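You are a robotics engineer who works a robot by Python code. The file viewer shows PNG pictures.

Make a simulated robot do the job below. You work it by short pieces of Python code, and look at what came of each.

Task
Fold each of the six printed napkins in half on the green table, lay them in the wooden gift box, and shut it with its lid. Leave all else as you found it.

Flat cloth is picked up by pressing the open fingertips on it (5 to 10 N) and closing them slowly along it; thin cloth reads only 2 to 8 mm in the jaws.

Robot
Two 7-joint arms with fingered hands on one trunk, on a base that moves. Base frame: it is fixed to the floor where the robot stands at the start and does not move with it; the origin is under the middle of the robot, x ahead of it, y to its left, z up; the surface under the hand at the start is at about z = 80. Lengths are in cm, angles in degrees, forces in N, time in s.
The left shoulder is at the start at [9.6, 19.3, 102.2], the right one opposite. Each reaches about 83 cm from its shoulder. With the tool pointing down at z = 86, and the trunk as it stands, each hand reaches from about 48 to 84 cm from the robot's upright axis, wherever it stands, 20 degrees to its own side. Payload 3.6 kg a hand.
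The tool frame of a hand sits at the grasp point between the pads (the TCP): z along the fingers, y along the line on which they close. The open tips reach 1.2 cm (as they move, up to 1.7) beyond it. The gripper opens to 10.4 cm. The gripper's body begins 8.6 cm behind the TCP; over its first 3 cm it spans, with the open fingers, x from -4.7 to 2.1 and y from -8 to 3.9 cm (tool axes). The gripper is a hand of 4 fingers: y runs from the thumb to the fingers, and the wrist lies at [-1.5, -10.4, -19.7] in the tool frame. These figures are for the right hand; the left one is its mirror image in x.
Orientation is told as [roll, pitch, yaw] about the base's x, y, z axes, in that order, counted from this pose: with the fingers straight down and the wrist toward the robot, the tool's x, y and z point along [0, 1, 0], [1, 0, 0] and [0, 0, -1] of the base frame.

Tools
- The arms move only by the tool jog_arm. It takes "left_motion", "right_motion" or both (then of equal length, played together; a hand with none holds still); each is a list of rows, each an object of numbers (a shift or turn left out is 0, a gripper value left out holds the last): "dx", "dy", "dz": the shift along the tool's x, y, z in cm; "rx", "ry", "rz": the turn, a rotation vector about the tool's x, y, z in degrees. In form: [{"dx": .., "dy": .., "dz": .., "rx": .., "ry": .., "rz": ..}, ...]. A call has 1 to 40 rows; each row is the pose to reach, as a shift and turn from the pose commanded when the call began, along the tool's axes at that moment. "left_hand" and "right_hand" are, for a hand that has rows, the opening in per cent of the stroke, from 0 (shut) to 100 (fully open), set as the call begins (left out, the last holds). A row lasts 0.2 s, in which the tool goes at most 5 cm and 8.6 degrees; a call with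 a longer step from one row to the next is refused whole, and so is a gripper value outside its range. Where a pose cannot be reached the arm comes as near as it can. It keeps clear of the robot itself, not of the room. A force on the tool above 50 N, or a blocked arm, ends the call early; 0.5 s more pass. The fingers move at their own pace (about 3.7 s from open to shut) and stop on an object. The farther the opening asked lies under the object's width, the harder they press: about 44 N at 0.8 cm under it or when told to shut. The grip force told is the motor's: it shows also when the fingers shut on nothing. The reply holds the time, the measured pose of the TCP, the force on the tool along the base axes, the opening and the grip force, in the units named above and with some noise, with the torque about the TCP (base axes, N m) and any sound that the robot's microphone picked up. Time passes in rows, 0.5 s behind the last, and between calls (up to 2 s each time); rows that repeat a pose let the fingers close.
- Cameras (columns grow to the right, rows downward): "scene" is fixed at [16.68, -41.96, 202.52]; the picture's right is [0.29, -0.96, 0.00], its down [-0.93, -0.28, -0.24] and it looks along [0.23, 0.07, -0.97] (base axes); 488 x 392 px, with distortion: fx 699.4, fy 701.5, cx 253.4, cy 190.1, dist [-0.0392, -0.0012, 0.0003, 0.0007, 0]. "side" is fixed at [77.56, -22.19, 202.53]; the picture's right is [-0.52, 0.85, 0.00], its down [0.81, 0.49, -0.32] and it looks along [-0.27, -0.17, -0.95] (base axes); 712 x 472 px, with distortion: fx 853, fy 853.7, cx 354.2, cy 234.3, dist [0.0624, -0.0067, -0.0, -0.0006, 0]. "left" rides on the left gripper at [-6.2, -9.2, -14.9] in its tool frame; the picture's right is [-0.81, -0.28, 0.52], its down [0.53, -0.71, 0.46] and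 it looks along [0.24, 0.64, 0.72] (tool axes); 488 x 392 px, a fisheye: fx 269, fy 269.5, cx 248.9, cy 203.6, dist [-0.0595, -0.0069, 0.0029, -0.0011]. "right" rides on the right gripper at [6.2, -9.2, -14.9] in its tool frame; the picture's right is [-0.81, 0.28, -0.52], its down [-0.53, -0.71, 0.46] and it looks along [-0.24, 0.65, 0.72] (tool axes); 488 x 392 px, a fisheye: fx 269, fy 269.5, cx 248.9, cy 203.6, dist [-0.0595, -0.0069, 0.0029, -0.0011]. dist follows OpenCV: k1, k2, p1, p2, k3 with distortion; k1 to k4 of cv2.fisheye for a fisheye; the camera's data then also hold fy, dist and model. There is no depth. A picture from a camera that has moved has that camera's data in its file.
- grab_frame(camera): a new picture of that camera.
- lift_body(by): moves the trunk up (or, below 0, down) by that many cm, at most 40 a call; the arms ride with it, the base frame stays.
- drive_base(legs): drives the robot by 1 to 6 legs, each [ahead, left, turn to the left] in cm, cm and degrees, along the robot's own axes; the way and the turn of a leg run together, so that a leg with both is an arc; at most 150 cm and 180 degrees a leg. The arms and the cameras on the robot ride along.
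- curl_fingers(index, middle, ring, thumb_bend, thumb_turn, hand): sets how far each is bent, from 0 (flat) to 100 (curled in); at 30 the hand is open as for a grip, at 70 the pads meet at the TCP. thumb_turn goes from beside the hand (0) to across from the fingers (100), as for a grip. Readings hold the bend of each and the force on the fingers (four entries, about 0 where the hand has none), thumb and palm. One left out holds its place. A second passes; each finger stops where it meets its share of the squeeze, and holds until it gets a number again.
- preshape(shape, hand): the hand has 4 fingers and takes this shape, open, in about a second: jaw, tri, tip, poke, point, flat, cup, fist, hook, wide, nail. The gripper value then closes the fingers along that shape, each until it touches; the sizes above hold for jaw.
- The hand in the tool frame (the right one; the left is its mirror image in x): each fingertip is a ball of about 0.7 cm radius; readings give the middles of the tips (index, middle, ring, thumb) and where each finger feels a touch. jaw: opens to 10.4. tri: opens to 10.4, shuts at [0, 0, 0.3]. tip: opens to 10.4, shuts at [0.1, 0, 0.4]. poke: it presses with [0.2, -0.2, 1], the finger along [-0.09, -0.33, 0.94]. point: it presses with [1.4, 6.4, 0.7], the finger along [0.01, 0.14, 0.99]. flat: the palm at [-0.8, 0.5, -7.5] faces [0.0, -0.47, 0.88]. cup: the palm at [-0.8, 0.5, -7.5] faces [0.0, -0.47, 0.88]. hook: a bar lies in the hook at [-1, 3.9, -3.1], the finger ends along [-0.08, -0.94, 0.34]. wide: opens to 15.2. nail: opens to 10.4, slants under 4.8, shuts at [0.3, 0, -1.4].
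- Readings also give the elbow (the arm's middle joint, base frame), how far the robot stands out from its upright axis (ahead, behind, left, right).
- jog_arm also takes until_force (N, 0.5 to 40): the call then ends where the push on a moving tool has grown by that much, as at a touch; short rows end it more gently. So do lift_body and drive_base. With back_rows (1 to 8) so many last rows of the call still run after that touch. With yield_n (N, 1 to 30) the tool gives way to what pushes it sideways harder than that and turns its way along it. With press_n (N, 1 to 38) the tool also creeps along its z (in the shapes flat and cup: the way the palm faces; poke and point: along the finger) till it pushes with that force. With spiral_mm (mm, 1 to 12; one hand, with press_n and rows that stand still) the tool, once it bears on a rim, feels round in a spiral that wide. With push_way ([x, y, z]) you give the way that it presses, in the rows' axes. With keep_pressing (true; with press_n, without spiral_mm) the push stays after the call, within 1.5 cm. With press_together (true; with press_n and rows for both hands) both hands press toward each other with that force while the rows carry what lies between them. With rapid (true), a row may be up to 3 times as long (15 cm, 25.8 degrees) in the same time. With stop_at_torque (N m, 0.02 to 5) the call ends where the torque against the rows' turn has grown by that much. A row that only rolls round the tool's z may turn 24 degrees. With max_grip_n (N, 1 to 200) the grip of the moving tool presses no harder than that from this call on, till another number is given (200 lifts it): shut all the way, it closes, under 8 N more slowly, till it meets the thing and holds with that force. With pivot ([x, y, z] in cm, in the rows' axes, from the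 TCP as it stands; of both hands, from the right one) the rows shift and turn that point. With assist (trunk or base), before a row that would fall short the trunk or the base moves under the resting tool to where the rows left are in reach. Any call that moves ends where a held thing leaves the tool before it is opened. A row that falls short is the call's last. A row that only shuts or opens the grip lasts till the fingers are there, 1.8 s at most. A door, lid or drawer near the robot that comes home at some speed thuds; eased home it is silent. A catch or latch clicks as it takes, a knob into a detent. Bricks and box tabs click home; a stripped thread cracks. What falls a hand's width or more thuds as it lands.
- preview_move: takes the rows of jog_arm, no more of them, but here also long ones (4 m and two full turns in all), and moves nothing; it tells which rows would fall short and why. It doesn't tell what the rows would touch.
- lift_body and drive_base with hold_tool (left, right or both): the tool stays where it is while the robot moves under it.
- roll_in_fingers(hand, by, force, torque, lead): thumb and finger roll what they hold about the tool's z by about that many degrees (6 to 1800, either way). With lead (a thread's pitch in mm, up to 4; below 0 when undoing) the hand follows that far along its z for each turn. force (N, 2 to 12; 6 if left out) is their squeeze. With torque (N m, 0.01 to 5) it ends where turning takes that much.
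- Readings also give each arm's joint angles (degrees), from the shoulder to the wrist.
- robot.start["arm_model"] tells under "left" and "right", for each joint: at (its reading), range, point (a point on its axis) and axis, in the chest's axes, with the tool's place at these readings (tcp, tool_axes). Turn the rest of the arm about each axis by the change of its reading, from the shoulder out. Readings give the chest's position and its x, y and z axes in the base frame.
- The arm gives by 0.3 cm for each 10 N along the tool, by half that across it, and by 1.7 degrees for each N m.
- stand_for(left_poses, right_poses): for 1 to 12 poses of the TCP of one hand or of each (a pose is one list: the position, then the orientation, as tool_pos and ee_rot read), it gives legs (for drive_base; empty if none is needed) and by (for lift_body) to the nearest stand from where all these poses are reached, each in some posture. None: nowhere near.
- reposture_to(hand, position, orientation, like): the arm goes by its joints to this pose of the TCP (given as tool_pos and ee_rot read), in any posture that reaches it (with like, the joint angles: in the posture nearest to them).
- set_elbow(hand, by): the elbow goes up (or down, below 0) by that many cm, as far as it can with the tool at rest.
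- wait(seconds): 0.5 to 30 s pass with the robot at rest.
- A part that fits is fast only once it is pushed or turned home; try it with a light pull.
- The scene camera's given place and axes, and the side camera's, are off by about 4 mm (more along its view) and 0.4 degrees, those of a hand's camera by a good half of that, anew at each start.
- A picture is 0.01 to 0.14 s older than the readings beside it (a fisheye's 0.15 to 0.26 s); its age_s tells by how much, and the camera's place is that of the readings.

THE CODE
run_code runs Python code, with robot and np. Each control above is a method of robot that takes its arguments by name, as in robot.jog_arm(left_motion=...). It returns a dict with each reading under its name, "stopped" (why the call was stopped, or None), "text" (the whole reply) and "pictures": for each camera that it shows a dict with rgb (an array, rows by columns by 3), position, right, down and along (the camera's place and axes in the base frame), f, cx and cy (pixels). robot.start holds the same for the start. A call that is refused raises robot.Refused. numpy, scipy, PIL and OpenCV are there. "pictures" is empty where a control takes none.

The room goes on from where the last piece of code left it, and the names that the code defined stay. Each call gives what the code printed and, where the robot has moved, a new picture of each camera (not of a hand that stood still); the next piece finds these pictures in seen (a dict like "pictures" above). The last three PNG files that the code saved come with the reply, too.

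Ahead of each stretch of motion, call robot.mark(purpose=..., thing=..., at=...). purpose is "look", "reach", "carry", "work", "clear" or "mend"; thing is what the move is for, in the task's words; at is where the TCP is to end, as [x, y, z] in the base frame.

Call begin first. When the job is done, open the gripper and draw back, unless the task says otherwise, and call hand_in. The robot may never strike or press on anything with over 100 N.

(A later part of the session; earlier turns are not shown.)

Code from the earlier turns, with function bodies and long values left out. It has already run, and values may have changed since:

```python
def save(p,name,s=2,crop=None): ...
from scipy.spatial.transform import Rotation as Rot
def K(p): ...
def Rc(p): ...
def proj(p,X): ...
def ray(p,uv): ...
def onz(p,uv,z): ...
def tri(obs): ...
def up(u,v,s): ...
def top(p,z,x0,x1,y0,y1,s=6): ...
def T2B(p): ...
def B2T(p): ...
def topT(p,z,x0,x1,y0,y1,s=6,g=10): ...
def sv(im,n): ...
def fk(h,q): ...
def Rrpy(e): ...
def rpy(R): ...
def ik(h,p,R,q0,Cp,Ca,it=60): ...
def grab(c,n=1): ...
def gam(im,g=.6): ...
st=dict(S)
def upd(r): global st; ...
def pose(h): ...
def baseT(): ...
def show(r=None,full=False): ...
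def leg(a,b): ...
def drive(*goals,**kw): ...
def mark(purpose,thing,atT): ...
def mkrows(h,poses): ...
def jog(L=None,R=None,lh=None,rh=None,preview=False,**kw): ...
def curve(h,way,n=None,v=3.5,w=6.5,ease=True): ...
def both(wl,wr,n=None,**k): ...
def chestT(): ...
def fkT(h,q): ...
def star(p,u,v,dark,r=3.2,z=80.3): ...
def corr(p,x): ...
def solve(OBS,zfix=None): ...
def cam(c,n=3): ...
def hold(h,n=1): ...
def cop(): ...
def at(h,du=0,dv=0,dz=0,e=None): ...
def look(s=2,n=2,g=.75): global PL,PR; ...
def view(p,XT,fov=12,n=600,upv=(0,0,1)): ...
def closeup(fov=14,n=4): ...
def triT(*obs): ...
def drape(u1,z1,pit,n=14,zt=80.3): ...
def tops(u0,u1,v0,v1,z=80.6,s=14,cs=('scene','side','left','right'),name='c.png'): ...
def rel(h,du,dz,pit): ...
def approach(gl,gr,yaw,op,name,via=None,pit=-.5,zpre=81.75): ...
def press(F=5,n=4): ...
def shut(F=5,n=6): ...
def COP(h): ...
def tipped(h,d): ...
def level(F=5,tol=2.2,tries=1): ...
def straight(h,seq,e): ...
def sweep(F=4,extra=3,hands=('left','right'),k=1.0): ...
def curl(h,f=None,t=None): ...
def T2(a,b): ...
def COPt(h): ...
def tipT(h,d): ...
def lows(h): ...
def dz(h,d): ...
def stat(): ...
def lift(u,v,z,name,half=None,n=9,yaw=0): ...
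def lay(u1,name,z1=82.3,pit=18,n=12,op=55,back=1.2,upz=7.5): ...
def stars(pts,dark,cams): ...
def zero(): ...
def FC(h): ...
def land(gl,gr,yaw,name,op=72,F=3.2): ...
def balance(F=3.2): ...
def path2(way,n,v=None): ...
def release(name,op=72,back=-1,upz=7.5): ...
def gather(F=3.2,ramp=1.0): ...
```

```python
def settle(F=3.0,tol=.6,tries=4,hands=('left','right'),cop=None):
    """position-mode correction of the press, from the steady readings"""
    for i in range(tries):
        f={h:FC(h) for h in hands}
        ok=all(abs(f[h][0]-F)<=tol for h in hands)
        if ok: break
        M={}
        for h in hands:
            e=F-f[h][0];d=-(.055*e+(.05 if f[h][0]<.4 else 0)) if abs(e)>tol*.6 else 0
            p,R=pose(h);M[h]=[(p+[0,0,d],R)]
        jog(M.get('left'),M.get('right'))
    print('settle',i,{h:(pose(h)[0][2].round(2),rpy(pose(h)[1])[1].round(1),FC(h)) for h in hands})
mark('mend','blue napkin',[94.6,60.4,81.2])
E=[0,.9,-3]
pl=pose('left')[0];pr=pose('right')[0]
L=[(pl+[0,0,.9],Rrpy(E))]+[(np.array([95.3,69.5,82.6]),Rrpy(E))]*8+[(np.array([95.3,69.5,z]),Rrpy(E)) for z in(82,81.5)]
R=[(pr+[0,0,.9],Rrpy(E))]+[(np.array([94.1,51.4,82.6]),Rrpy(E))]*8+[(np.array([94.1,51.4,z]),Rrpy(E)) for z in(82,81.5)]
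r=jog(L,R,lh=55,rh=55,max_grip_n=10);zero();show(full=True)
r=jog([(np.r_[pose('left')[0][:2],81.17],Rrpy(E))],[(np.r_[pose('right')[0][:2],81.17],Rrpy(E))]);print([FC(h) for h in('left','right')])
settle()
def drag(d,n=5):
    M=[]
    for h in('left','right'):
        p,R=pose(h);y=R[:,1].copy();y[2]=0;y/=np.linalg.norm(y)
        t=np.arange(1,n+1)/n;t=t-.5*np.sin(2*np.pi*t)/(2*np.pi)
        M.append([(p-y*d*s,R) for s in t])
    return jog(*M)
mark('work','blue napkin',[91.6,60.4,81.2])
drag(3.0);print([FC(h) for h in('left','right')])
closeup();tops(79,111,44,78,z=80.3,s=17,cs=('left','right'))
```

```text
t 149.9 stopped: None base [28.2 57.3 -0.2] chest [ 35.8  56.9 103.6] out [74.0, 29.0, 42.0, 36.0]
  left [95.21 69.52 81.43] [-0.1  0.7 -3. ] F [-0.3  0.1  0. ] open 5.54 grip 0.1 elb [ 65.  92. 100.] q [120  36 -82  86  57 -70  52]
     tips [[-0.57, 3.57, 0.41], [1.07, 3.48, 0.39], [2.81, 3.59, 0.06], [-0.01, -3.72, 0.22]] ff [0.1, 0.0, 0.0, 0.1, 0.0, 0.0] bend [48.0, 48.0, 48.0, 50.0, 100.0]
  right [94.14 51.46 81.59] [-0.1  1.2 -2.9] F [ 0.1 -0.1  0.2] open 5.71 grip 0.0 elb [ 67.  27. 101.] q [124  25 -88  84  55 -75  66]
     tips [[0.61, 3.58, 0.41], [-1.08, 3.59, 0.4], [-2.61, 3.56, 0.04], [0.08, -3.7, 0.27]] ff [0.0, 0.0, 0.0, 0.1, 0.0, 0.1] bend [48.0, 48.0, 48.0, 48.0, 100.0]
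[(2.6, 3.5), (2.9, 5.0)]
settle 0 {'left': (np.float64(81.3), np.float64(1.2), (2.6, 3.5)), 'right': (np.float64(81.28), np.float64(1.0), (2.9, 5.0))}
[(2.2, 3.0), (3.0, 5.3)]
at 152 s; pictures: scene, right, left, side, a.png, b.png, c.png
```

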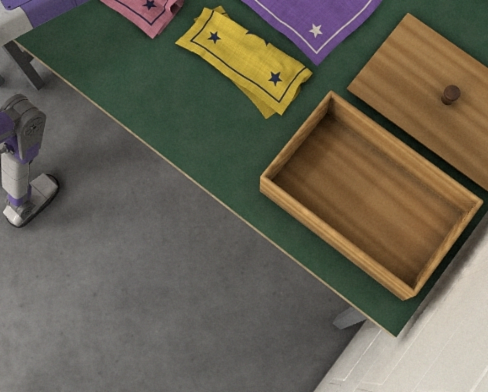

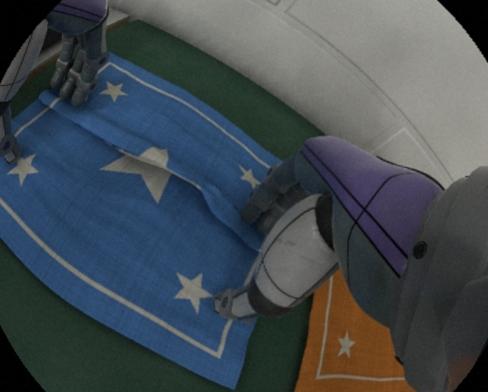

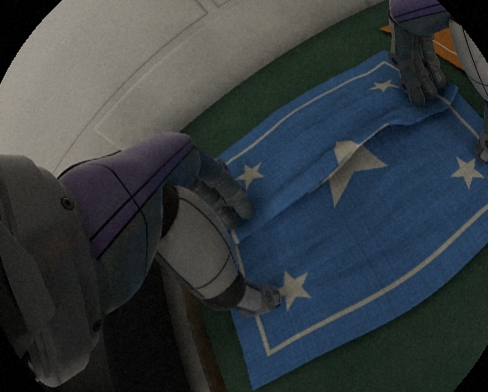

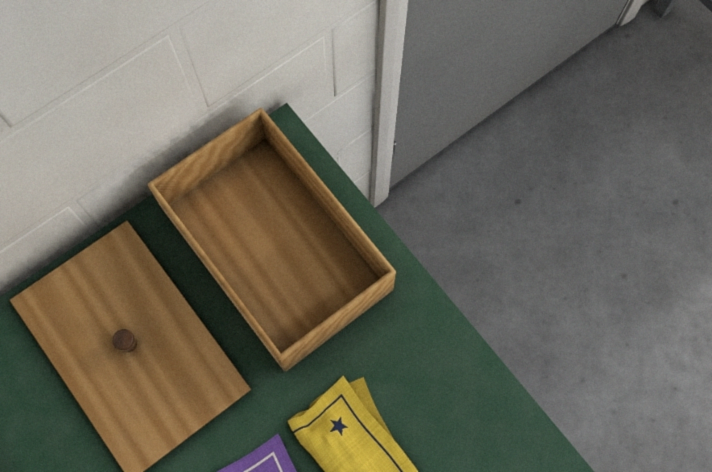

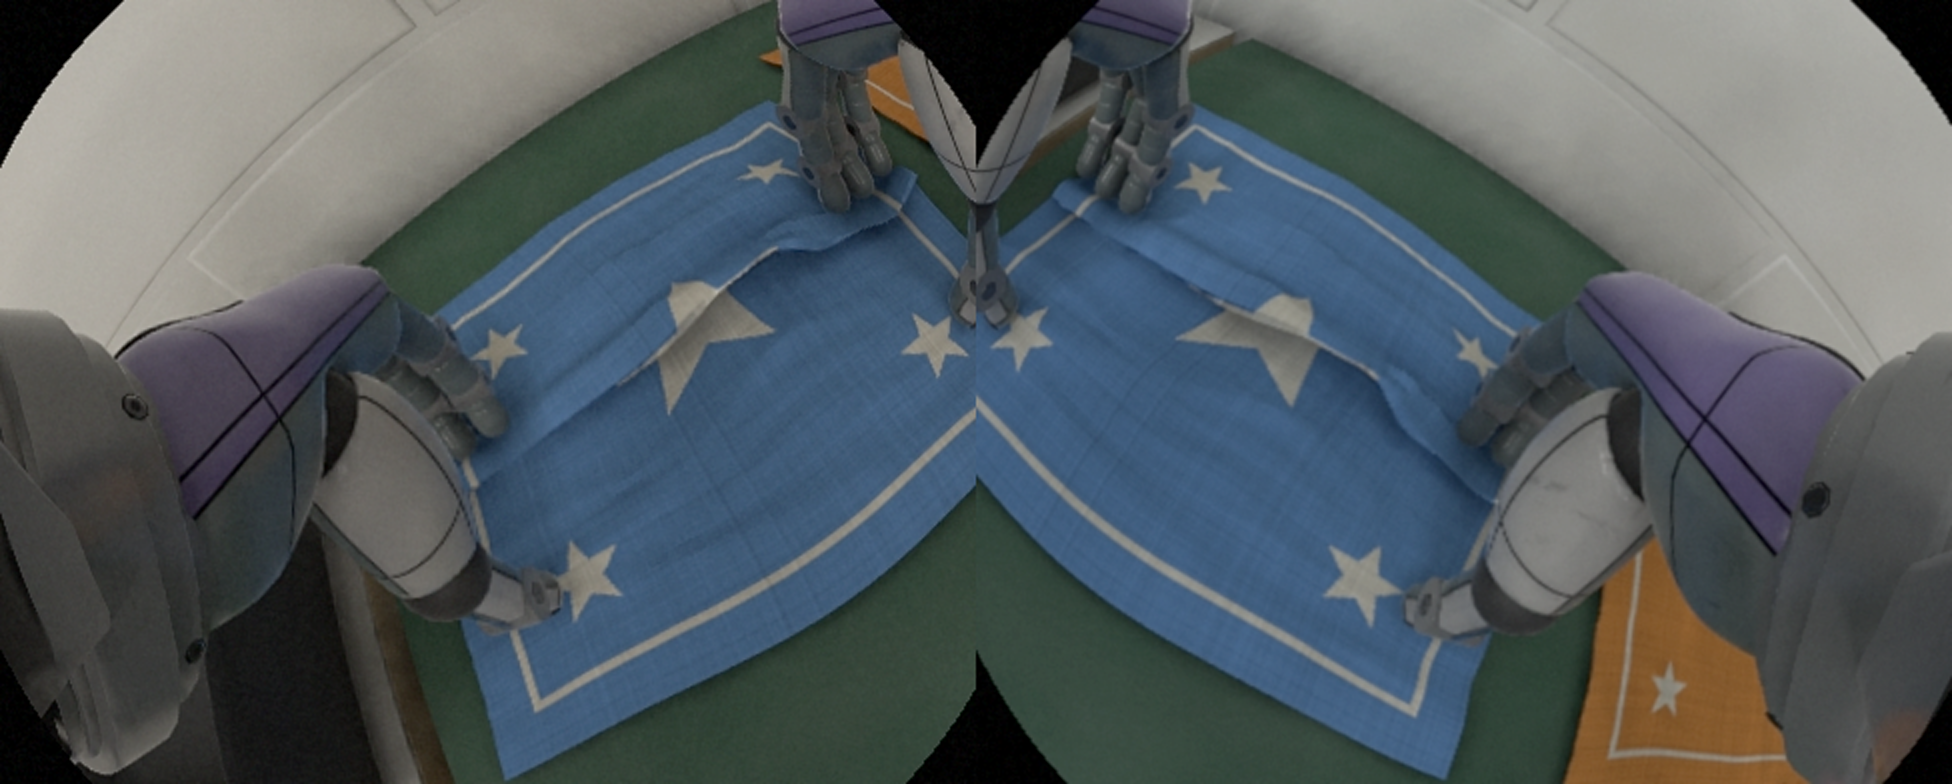

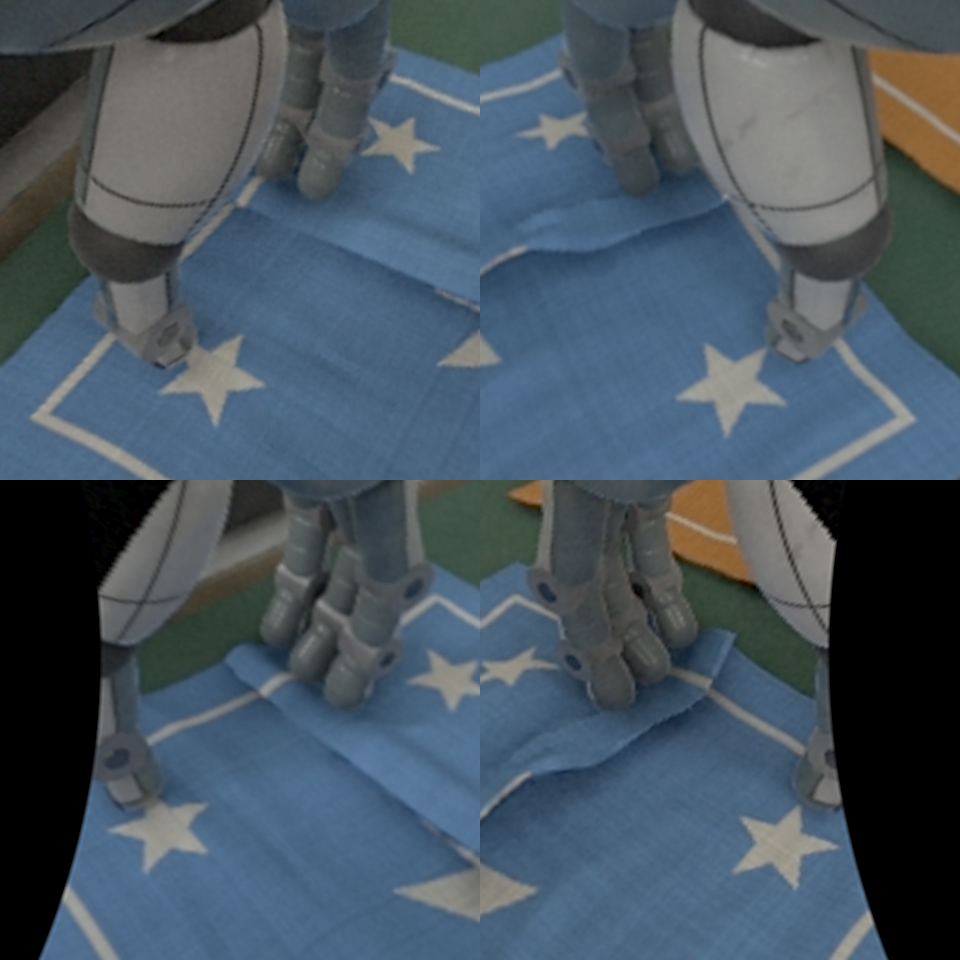

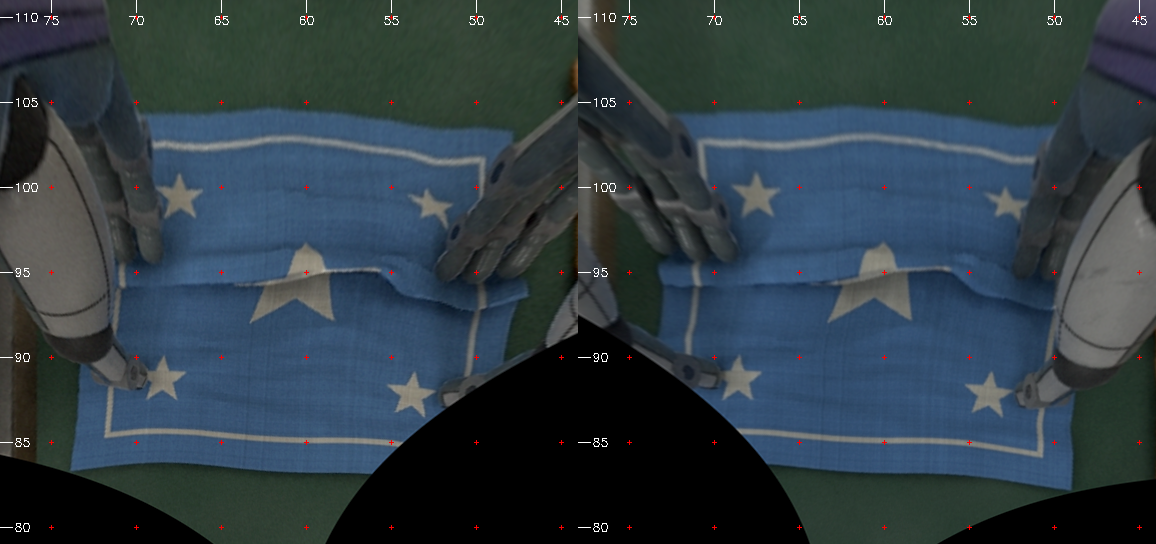

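```python
def lev(h,d,dzz):
    p,R=tipT(h,d);return (p+[0,0,dzz],R)
r=jog([lev('left',-1.4,-.09)]*2,[lev('right',-1.3,-.08)]*2);print([FC(h) for h in('left','right')],[rpy(pose(h)[1]).round(1) for h in('left','right')])
def closeshift(sh,n=10,ramp=0,hands=('left','right'),up=.08):
    M={}
    for h in hands:
        p,R=pose(h);y=R[:,1].copy();y[2]=0;y/=np.linalg.norm(y)
        M[h]=[(p+y*sh*(i+1)/n,R@Rot.from_euler('x',ramp*min(1,(i+1)/6),degrees=True).as_matrix()) for i in range(n)]
    kw={('lh' if h=='left' else 'rh'):0 for h in hands}
    r=jog(M.get('left'),M.get('right'),max_grip_n=10,**kw)
    print(r['stopped'],[st[h+'_fingertips'] for h in hands],[FC(h) for h in hands])
    M={h:[dz(h,up)]*5 for h in hands}
    r=jog(M.get('left'),M.get('right'),max_grip_n=10,**kw)
    print(r['stopped'],[st[h+'_fingertips'] for h in hands],[(st[h+'_opening'],st[h+'_gripper_force']) for h in hands])
settle(3.0,tol=.9)
mark('work','blue napkin',[93.1,60.4,81.2])
closeshift(1.5,ramp=.2)
closeup();tops(79,111,44,78,z=80.3,s=17,cs=('left','right'))
```

```text
[(4.8, -0.4), (3.2, -2.7)] [array([-0.1, -0.5, -3. ]), array([ 0.2, -0.4, -3. ])]
settle 2 {'left': (np.float64(81.21), np.float64(-0.3), (3.1, -6.7)), 'right': (np.float64(81.22), np.float64(-0.3), (2.5, 3.5))}
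None [[[-0.64, 1.29, 0.42], [1.13, 0.55, 0.57], [2.76, -0.15, 0.03], [-0.01, -1.26, 0.52]], [[0.59, 0.1, 0.47], [-1.04, 0.82, 0.46], [-2.75, 0.01, 0.18], [-0.03, -1.18, 0.39]]] [(5.7, -1.2), (3.9, 2.4)]
None [[[-0.58, 0.83, 0.27], [1.25, 0.2, 0.24], [2.75, 0.11, 0.01], [-0.01, -0.12, 0.21]], [[0.74, -0.01, 0.3], [-1.14, 0.47, 0.37], [-2.67, -0.13, 0.12], [-0.25, -0.49, 0.34]]] [(0.0, 10.1), (0.0, 10.1)]
at 158 s; pictures: scene, right, left, side, a.png, b.png, c.png
```

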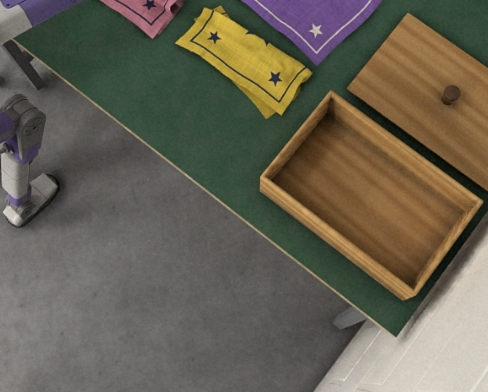

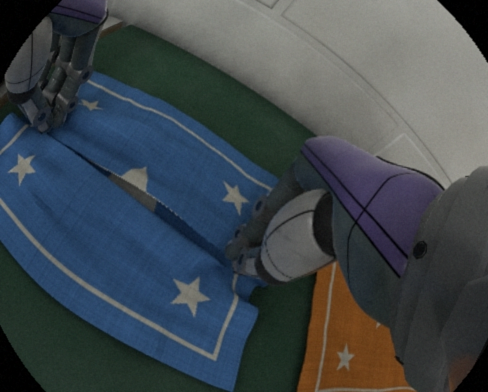

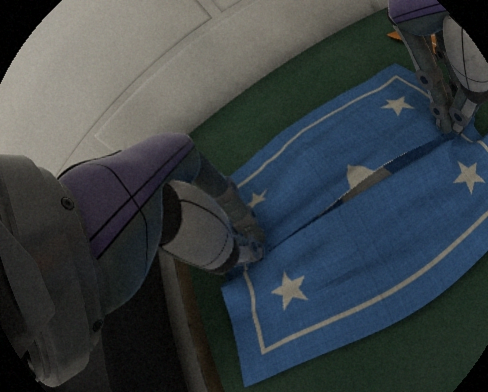

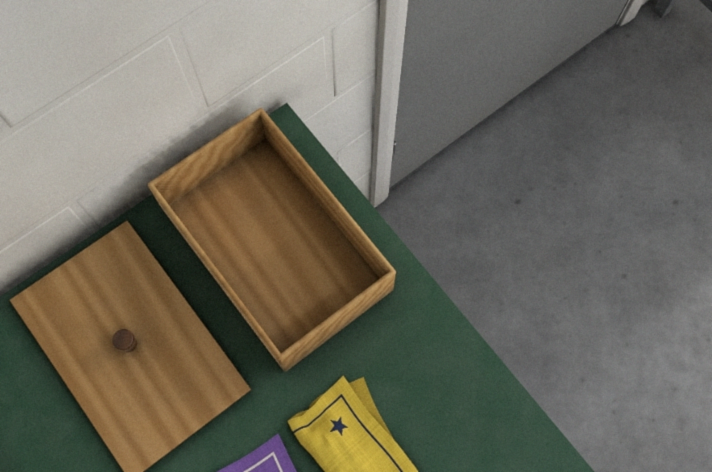

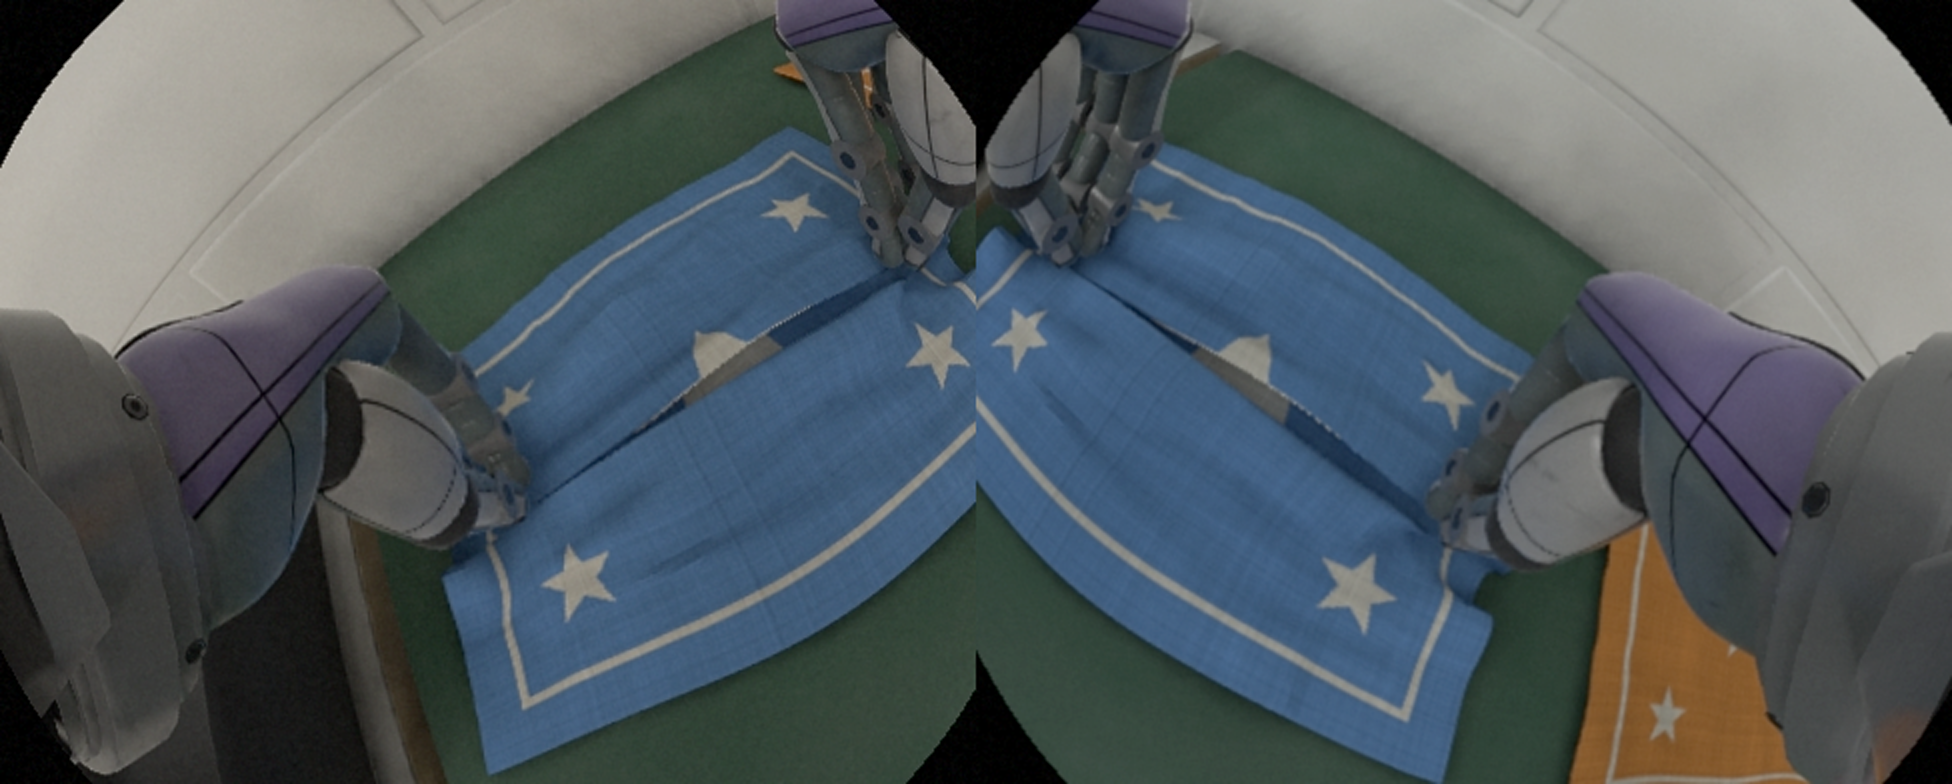

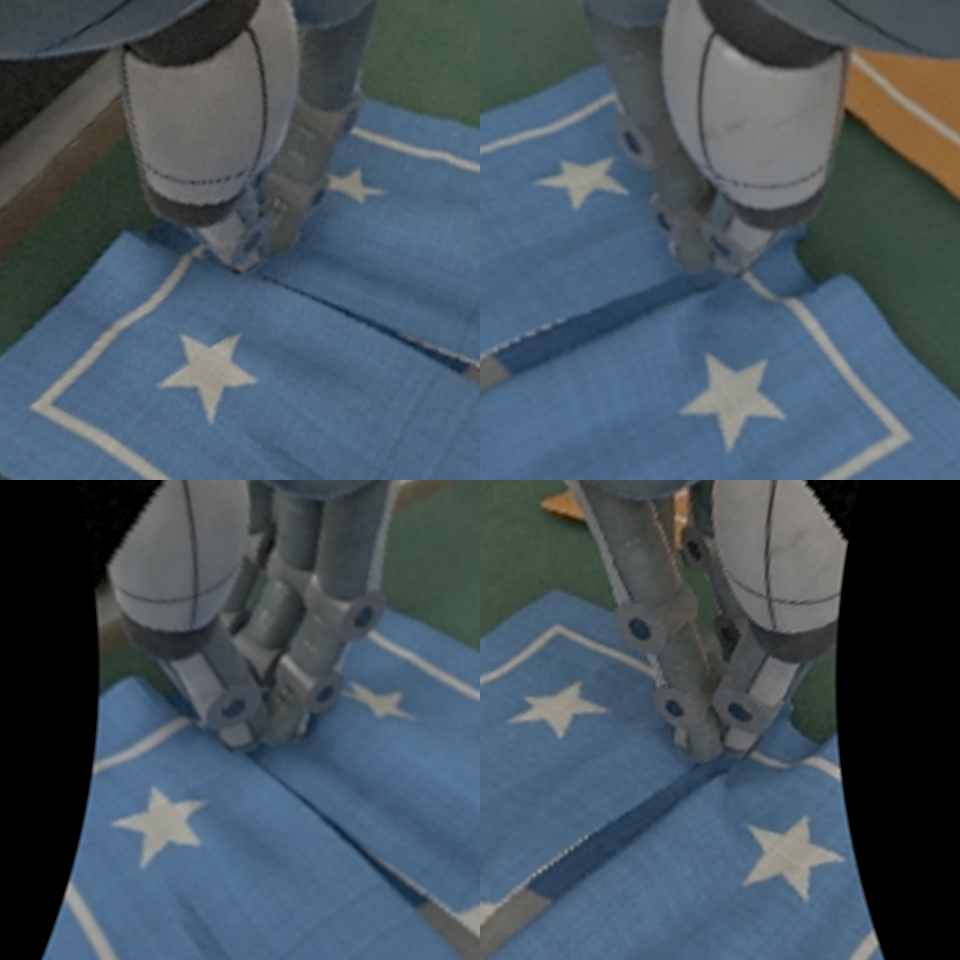

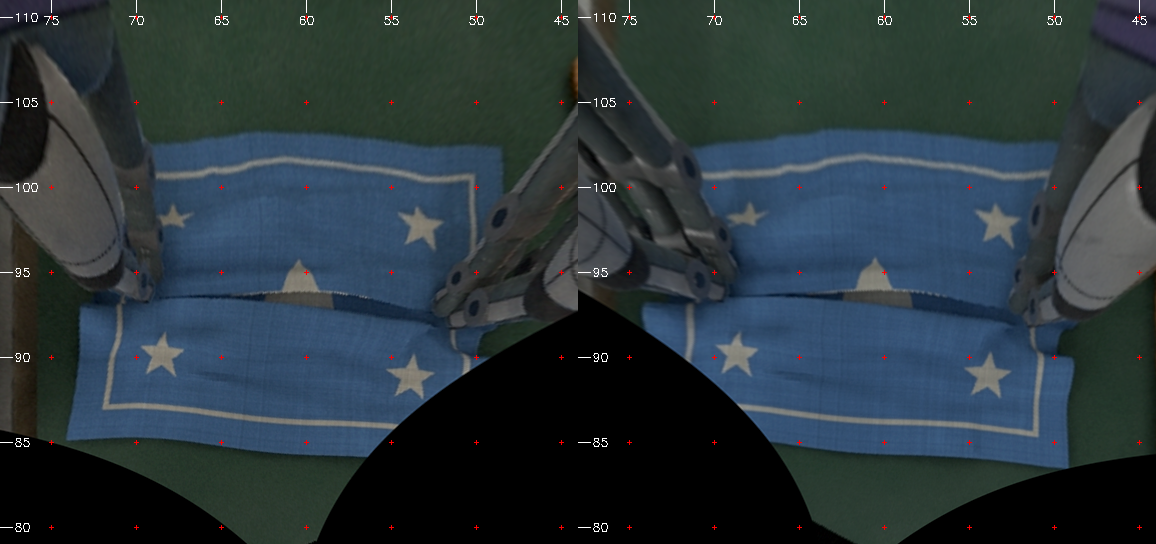

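```python
stat()
look(3)
```

```text
   left [93.68 69.52 81.33] [-0.2 -0.3 -3.1] F [-0.8 -1.5  3.8] cop 1.7 lows [80.37 80.39 80.61 80.42] ff [0.0, 0.0, 0.0, 0.0, 0.1, 0.0]
   right [92.62 51.55 81.24] [ 0.2 -0.4 -3. ] F [0.5 1.7 2.5] cop -0.6 lows [80.24 80.17 80.41 80.2 ] ff [0.0, 0.0, 0.0, 0.0, 0.1, 0.1]
at 158 s; pictures: none, as the robot has not moved
```

```python
closeup(16)
print({k:v for k,v in st.items() if k not in('text','pictures')})
```

```text
{'stopped': None, 'clock': 158.0, 'left_tool_pos': [112.37, 31.33, 81.33], 'left_ee_rot': [-0.2, -0.3, -24.1], 'left_contact_force': [-1.3, -1.1, 3.8], 'left_ft_torque': [-0.02, -0.06, -0.02], 'left_opening': 0.0, 'left_gripper_force': 10.1, 'left_shape': 'jaw', 'left_bend': [70.0, 71.0, 71.0, 70.0, 100.0], 'left_finger forces': [0.0, 0.0, 0.0, 0.0, 0.1, 0.0], 'left_fingertips': [[-0.58, 0.83, 0.27], [1.25, 0.2, 0.24], [2.75, 0.11, 0.01], [-0.01, -0.12, 0.21]], 'left_joint angles': [119.1, 38.0, -81.8, 91.7, 54.6, -70.3, 54.7], 'left_elbow': [92.9, 64.0, 99.4], 'right_tool_pos': [104.94, 14.94, 81.24], 'right_ee_rot': [0.2, -0.4, -24.0], 'right_contact_force': [1.1, 1.4, 2.5], 'right_ft_torque': [-0.01, 0.02, 0.01], 'right_opening': 0.0, 'right_gripper_force': 10.1, 'right_shape': 'jaw', 'right_bend': [71.0, 71.0, 72.0, 70.0, 100.0], 'right_finger forces': [0.0, 0.0, 0.0, 0.0, 0.1, 0.1], 'right_fingertips': [[0.74, -0.01, 0.3], [-1.14, 0.47, 0.37], [-2.67, -0.13, 0.12], [-0.25, -0.49, 0.34]], 'right_joint angles': [123.7, 26.7, -88.7, 90.2, 52.5, -75.6, 70.9], 'right_elbow': [71.4, 0.6, 101.0], 'trunk travel left (down, up)': [-25.1, 28.5], 'robot x, y, heading': [46.91, 43.39, -21.2], 'stands out': [70.0, 29.0, 43.0, 37.0], 'chest position': [53.81, 40.33, 103.66], 'chest axes': [[0.7482, -0.2906, -0.5965], [0.3621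, 0.9321, 0.0], [0.556, -0.216, 0.8026]], 'arm_model': {'left': {'at': [152.85, 12.83, -80.37, 103.12, 81.14, -99.33, 88.73], 'range': [[-66.0, 170.0], [-23.0, 147.0], [-147.0, 147.0], [2.0, 144.0], [-164.0, 164.0], [-115.0, 115.0], [-172.0, 172.0]], 'point': [[2.0, 12.46, 0.0], [2.0, 19.26, 0.0], [6.16, 21.34, 8.12], [15.74, 23.38, 27.86], [15.6, 14.29, 31.12], [12.69, -5.04, 32.43], [17.97, -5.03, 30.9]], 'axis': [[0.0, -1.0, 0.0], [-0.8898, 0.0, 0.4564], [-0.445, -0.222, -0.8676], [0.8942, -0.1632, -0.4169], [0.1487, 0.9866, -0.0671], [-0.2794, -0.0232, -0.9599], [-0.9601, -0.0006, 0.2795]], 'slides': [False, False, False, False, False, False, False], 'tcp': [32.86, -6.53, 22.89], 'tool_axes': [[-0.0008, 1.0, -0.0007], [0.8011, 0.0011, 0.5986], [0.5986, -0.0001, -0.8011]]}, 'right': {'at': [64.38, 142.79, -28.1, 107.14, -35.71, 50.25, 166.53], 'range': [[-66.0, 170.0], [-23.0, 147.0], [-147.0, 147.0], [2.0, 144.0], [-164.0, 164.0], [-115.0, 115.0], [-172.0, 172.0]], 'point': [[2.0, -12.46, 0.0], [2.0, -19.26, 0.0], [-4.72, -24.92, 3.22], [-18.55, -39.22, 12.7], [-12.43, -42.89, 19.23], [3.66, -46.42, 29.82], [8.95, -46.43, 28.29]], 'axis': [[0.0, -1.0, 0.0], [-0.4323, 0.0, -0.9017], [-0.7182, -0.6047, 0.3443], [-0.2773, 0.7026, 0.6554], [0.8216, -0.1803, 0.5409], [0.0656, 0.9723, 0.2244], [0.9608, -0.0008, -0.2773]], 'slides': [False, False, False, False, False, False, False], 'tcp': [23.86, -44.94, 20.32], 'tool_axes': [[0.001, 1.0, 0.0006], [0.7997, -0.0011, 0.6004], [0.6004, -0.0001, -0.7997]]}}, "left joints allow a turn about the tool's z of": [100.0, -100.0], "right joints allow a turn about the tool's z of": [90.0, -110.0], 'left_mean force': [-0.9, -1.21, 3.68], 'left_touch': [None, None, None, [-0.43, -3.07, 1.24]], 'right_mean force': [0.36, 1.53, 2.81], 'right_touch':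 [[0.97, 3.92, 1.13], None, None, None], 'stopped in row 8 (right hand)': 'the held thing left the tool; the commanded pose is now the measured one', 'stopped in row 1 (right hand)': 'the held thing left the tool; the commanded pose is now the measured one', 'stopped in row 1 (left hand)': 'the held thing left the tool; the commanded pose is now the measured one', 'stopped in row 2 (right hand)': 'the held thing left the tool; the commanded pose is now the measured one'}
at 158 s; pictures: a.png, b.png
```

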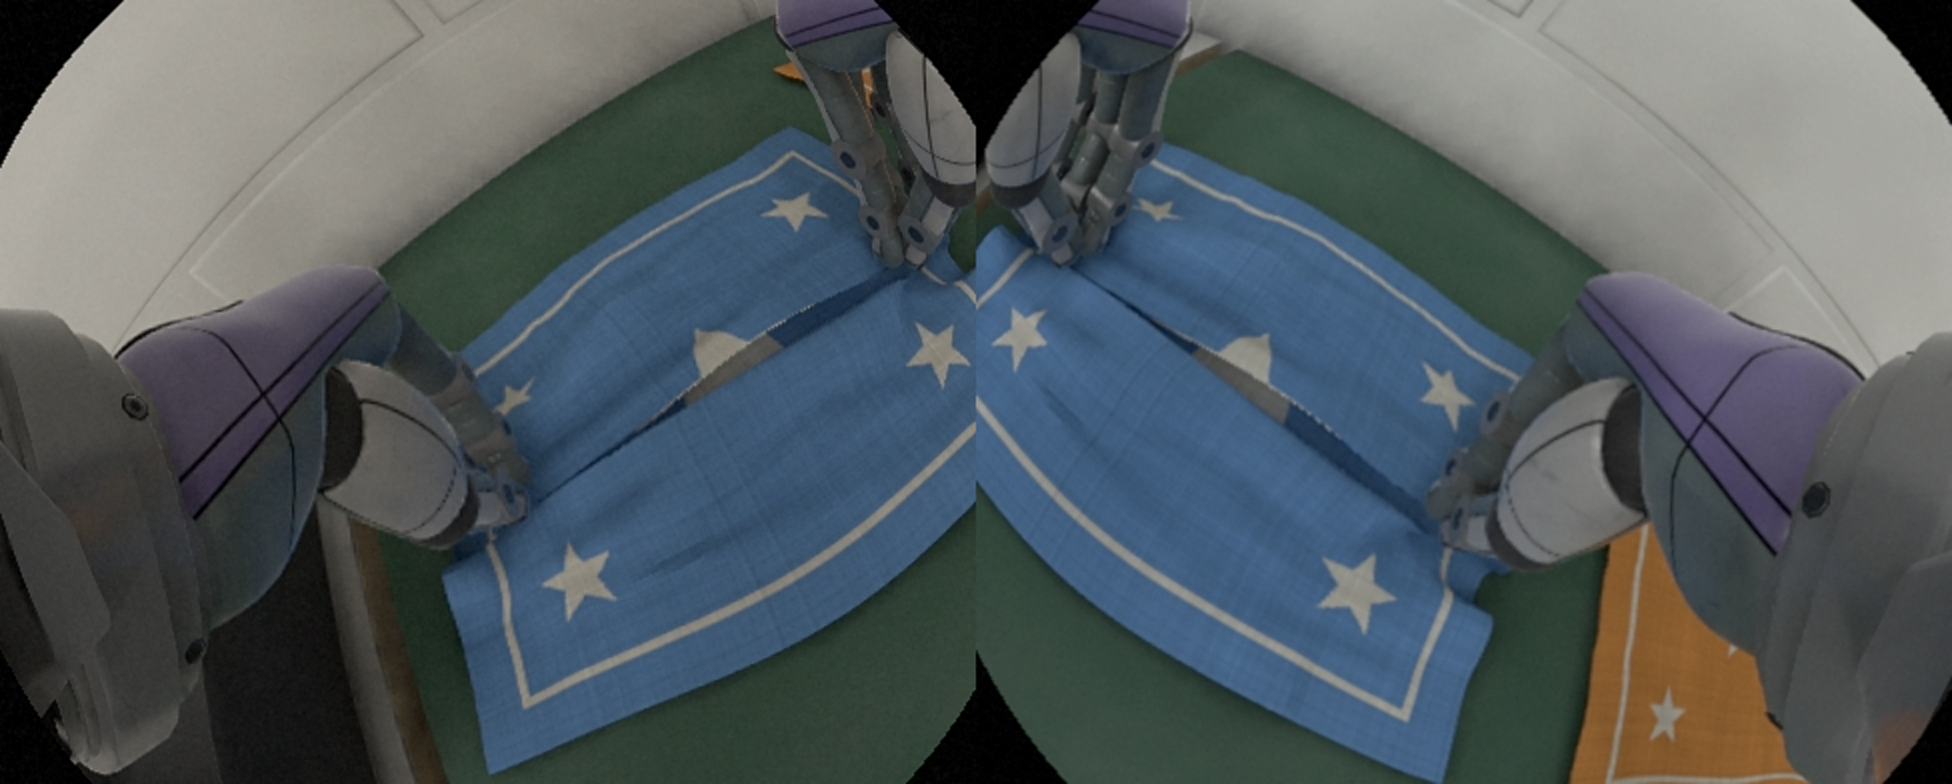

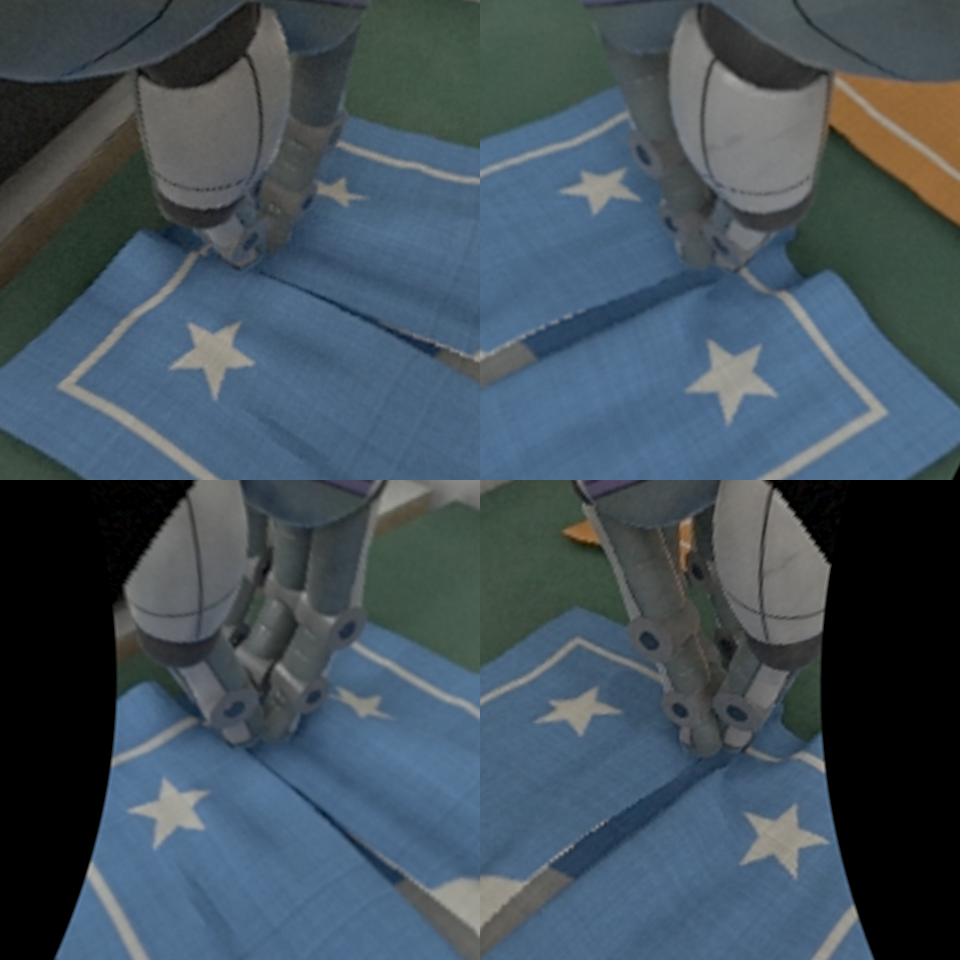

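```python
mark('work','blue napkin',[93.1,60.5,83.8])
r=jog([dz('left',d) for d in(.5,1.4,2.2,2.5)],[dz('right',d) for d in(.5,1.4,2.2,2.5)])
print(r['stopped']);stat();closeup(16)
```

```text
None
   left [93.72 69.65 83.66] [-0.1 -0.3 -3. ] F [-0.1  0.2 -0.2] cop 0.6 lows [82.63 82.67 82.97 82.86] ff [0.0, 0.0, 0.0, 0.0, 0.0, 0.0]
   right [92.64 51.57 83.66] [ 0.2 -0.3 -3. ] F [ 0.   0.  -0.2] cop 0.9 lows [82.72 82.59 83.   82.62] ff [0.1, 0.2, 0.0, 0.1, 0.1, 0.1]
at 160 s; pictures: scene, right, left, side, a.png, b.png
```

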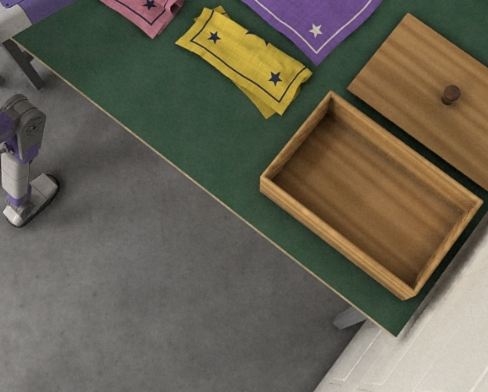

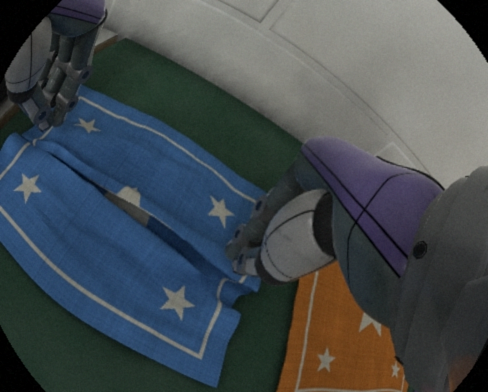

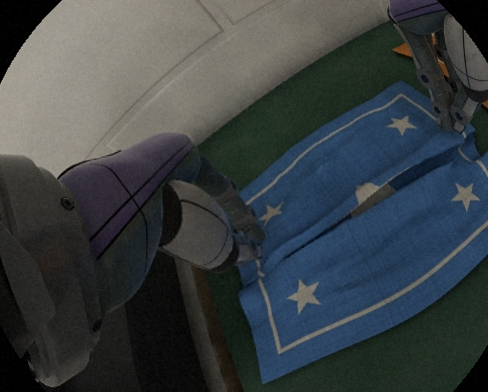

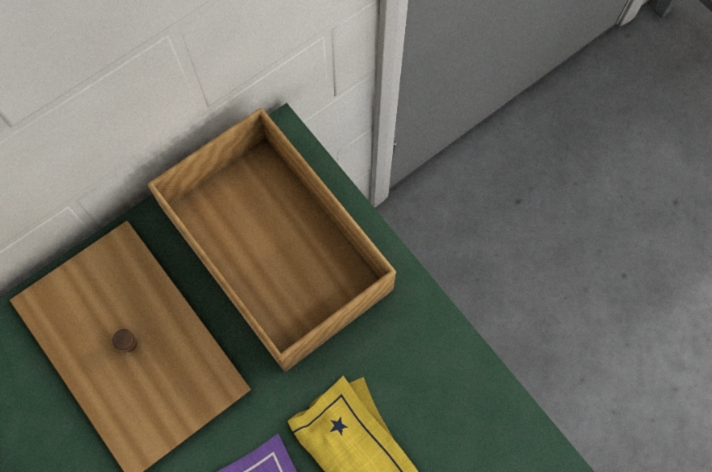

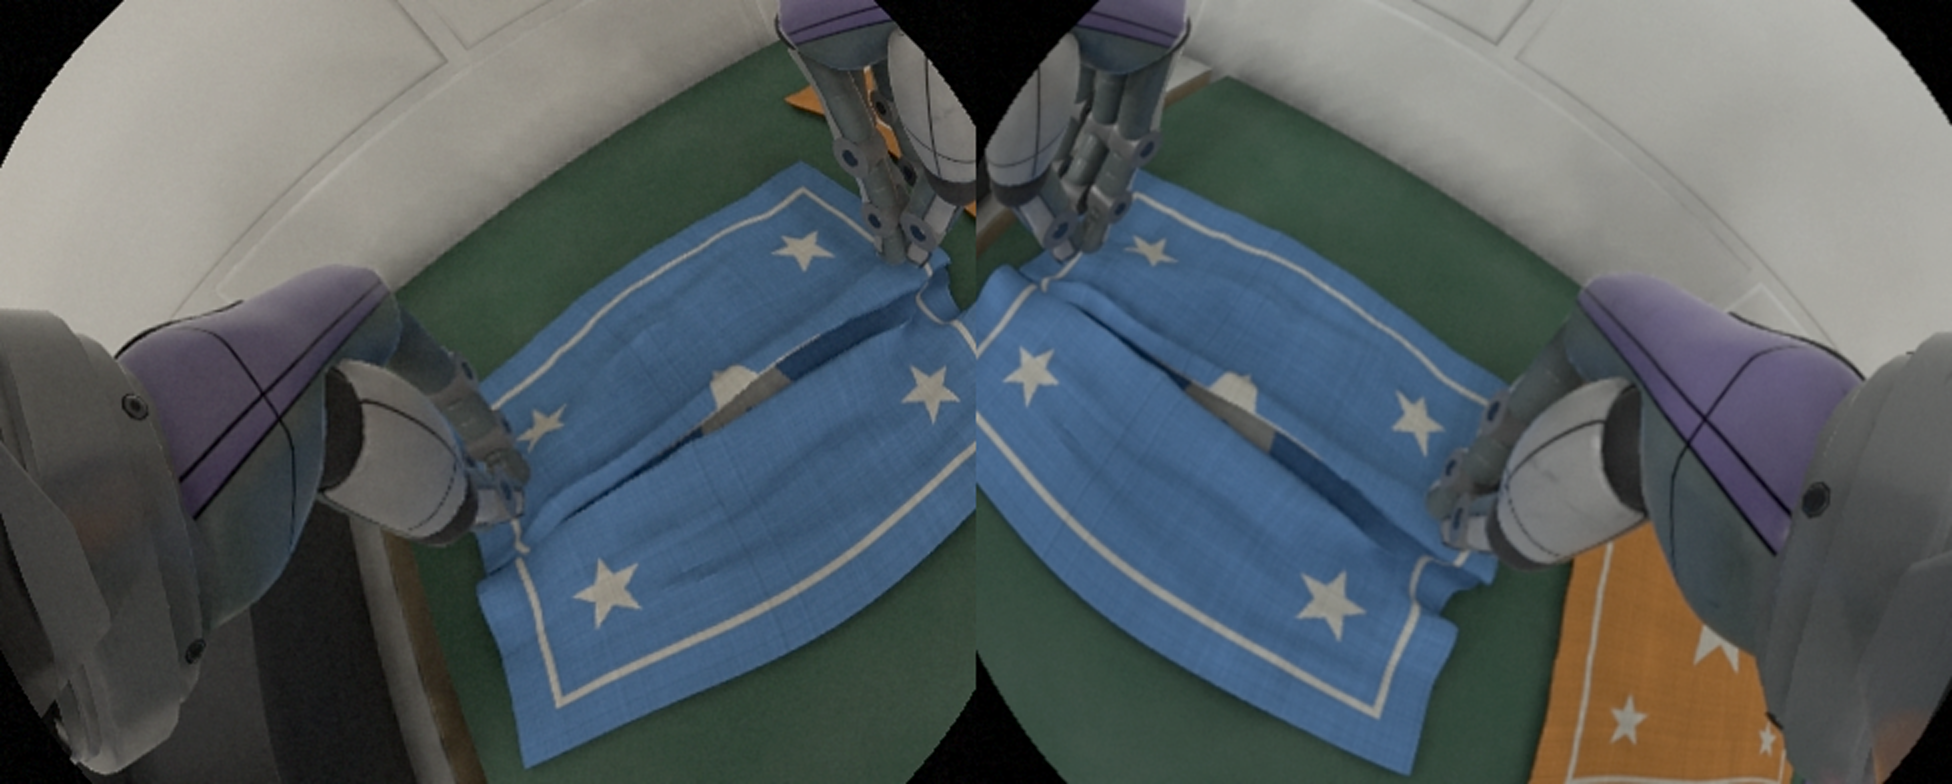

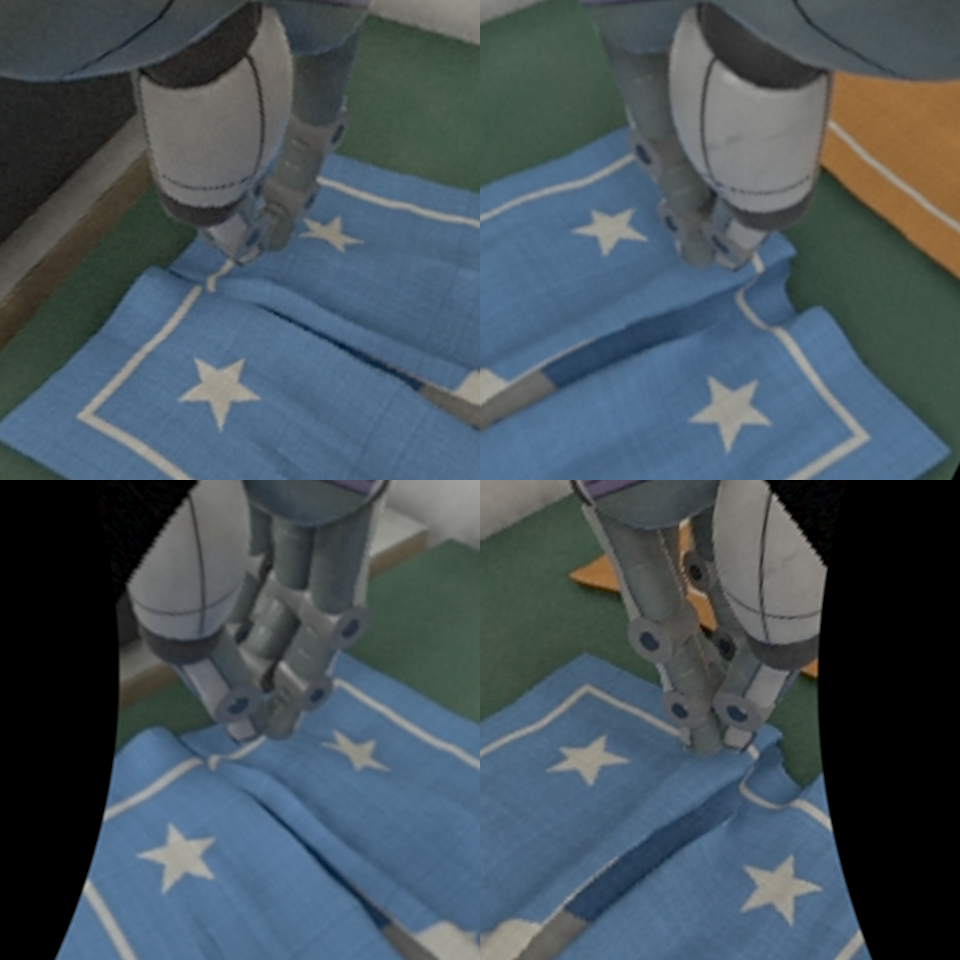

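```python
look(n=6)
for nm,a,b in [('nearL star',(606,594),(1030,376)),('nearR star',(929,393),(1329,604)),('farL star',(543,426),(1150,250)),('farR star',(801,249),(1416,424)),
  ('nearL corner',(527,767),(976,400)),('line cornerL',(560,706),(976,362)),('centre star L edge',(702,432),(1186,384)),('centre star R',(778,364),(1256,416)),('line valley R',(918,296),(1416,566)),('line kink L',(522,551),(1046,286)),('hump edge R',(965,314),(1440,616)),('far corner R',(800,163),(1512,380))]:
    print(nm,T2(a,b))
sv(gam(np.hstack([view(PL,[92.5,52,81.5],14,700),view(PR,[92.5,52,81.5],14,700)]),.65),'b.png')
sv(gam(np.hstack([view(PL,[93,69,81.5],14,700),view(PR,[93,69,81.5],14,700)]),.65),'d.png')
sv(gam(np.hstack([topT(p,81.0,78,108,44,77,26,5) for p in(PL,PR)]),.75),'c.png')
```

```text
nearL star (array([90. , 68.6, 80.3]), [array([0.1, 0.1]), array([ 0.1, -0.1])])
nearR star (array([88.8, 54. , 80. ]), [array([-0.3, -0.5]), array([-0.2,  0.6])])
farL star (array([97.6, 67.7, 81. ]), [array([-0.5, -0.8]), array([-0.5,  0.8])])
farR star (array([97.8, 53.3, 80. ]), [array([0.1, 0.1]), array([ 0. , -0.1])])
nearL corner (array([86.3, 71.4, 81.5]), [array([ 18.1, -24.7]), array([-20.6,  -2.3])])
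line cornerL (array([87.8, 71.4, 80.8]), [array([ -1. , -12.9]), array([-8.1,  7.2])])
centre star L edge (array([93.3, 62.5, 80.6]), [array([-0.6, -1. ]), array([-0.6,  1.1])])
centre star R (array([92.3, 59.2, 83.2]), [array([-0.8, -1.3]), array([-0.8,  1.4])])
line valley R (array([91.5, 51.6, 81. ]), [array([1.2, 1.5]), array([ 0.7, -1.8])])
line kink L (array([93.4, 70.8, 80.6]), [array([-0.6, -1.1]), array([-0.6,  1. ])])
hump edge R (array([90. , 49.8, 80.2]), [array([-0.8, -1.3]), array([-0.7,  1.5])])
far corner R (array([99.8, 50.9, 83. ]), [array([-1.8, -2.9]), array([-2.1,  2.9])])
at 161 s; pictures: b.png, d.png, c.png
```

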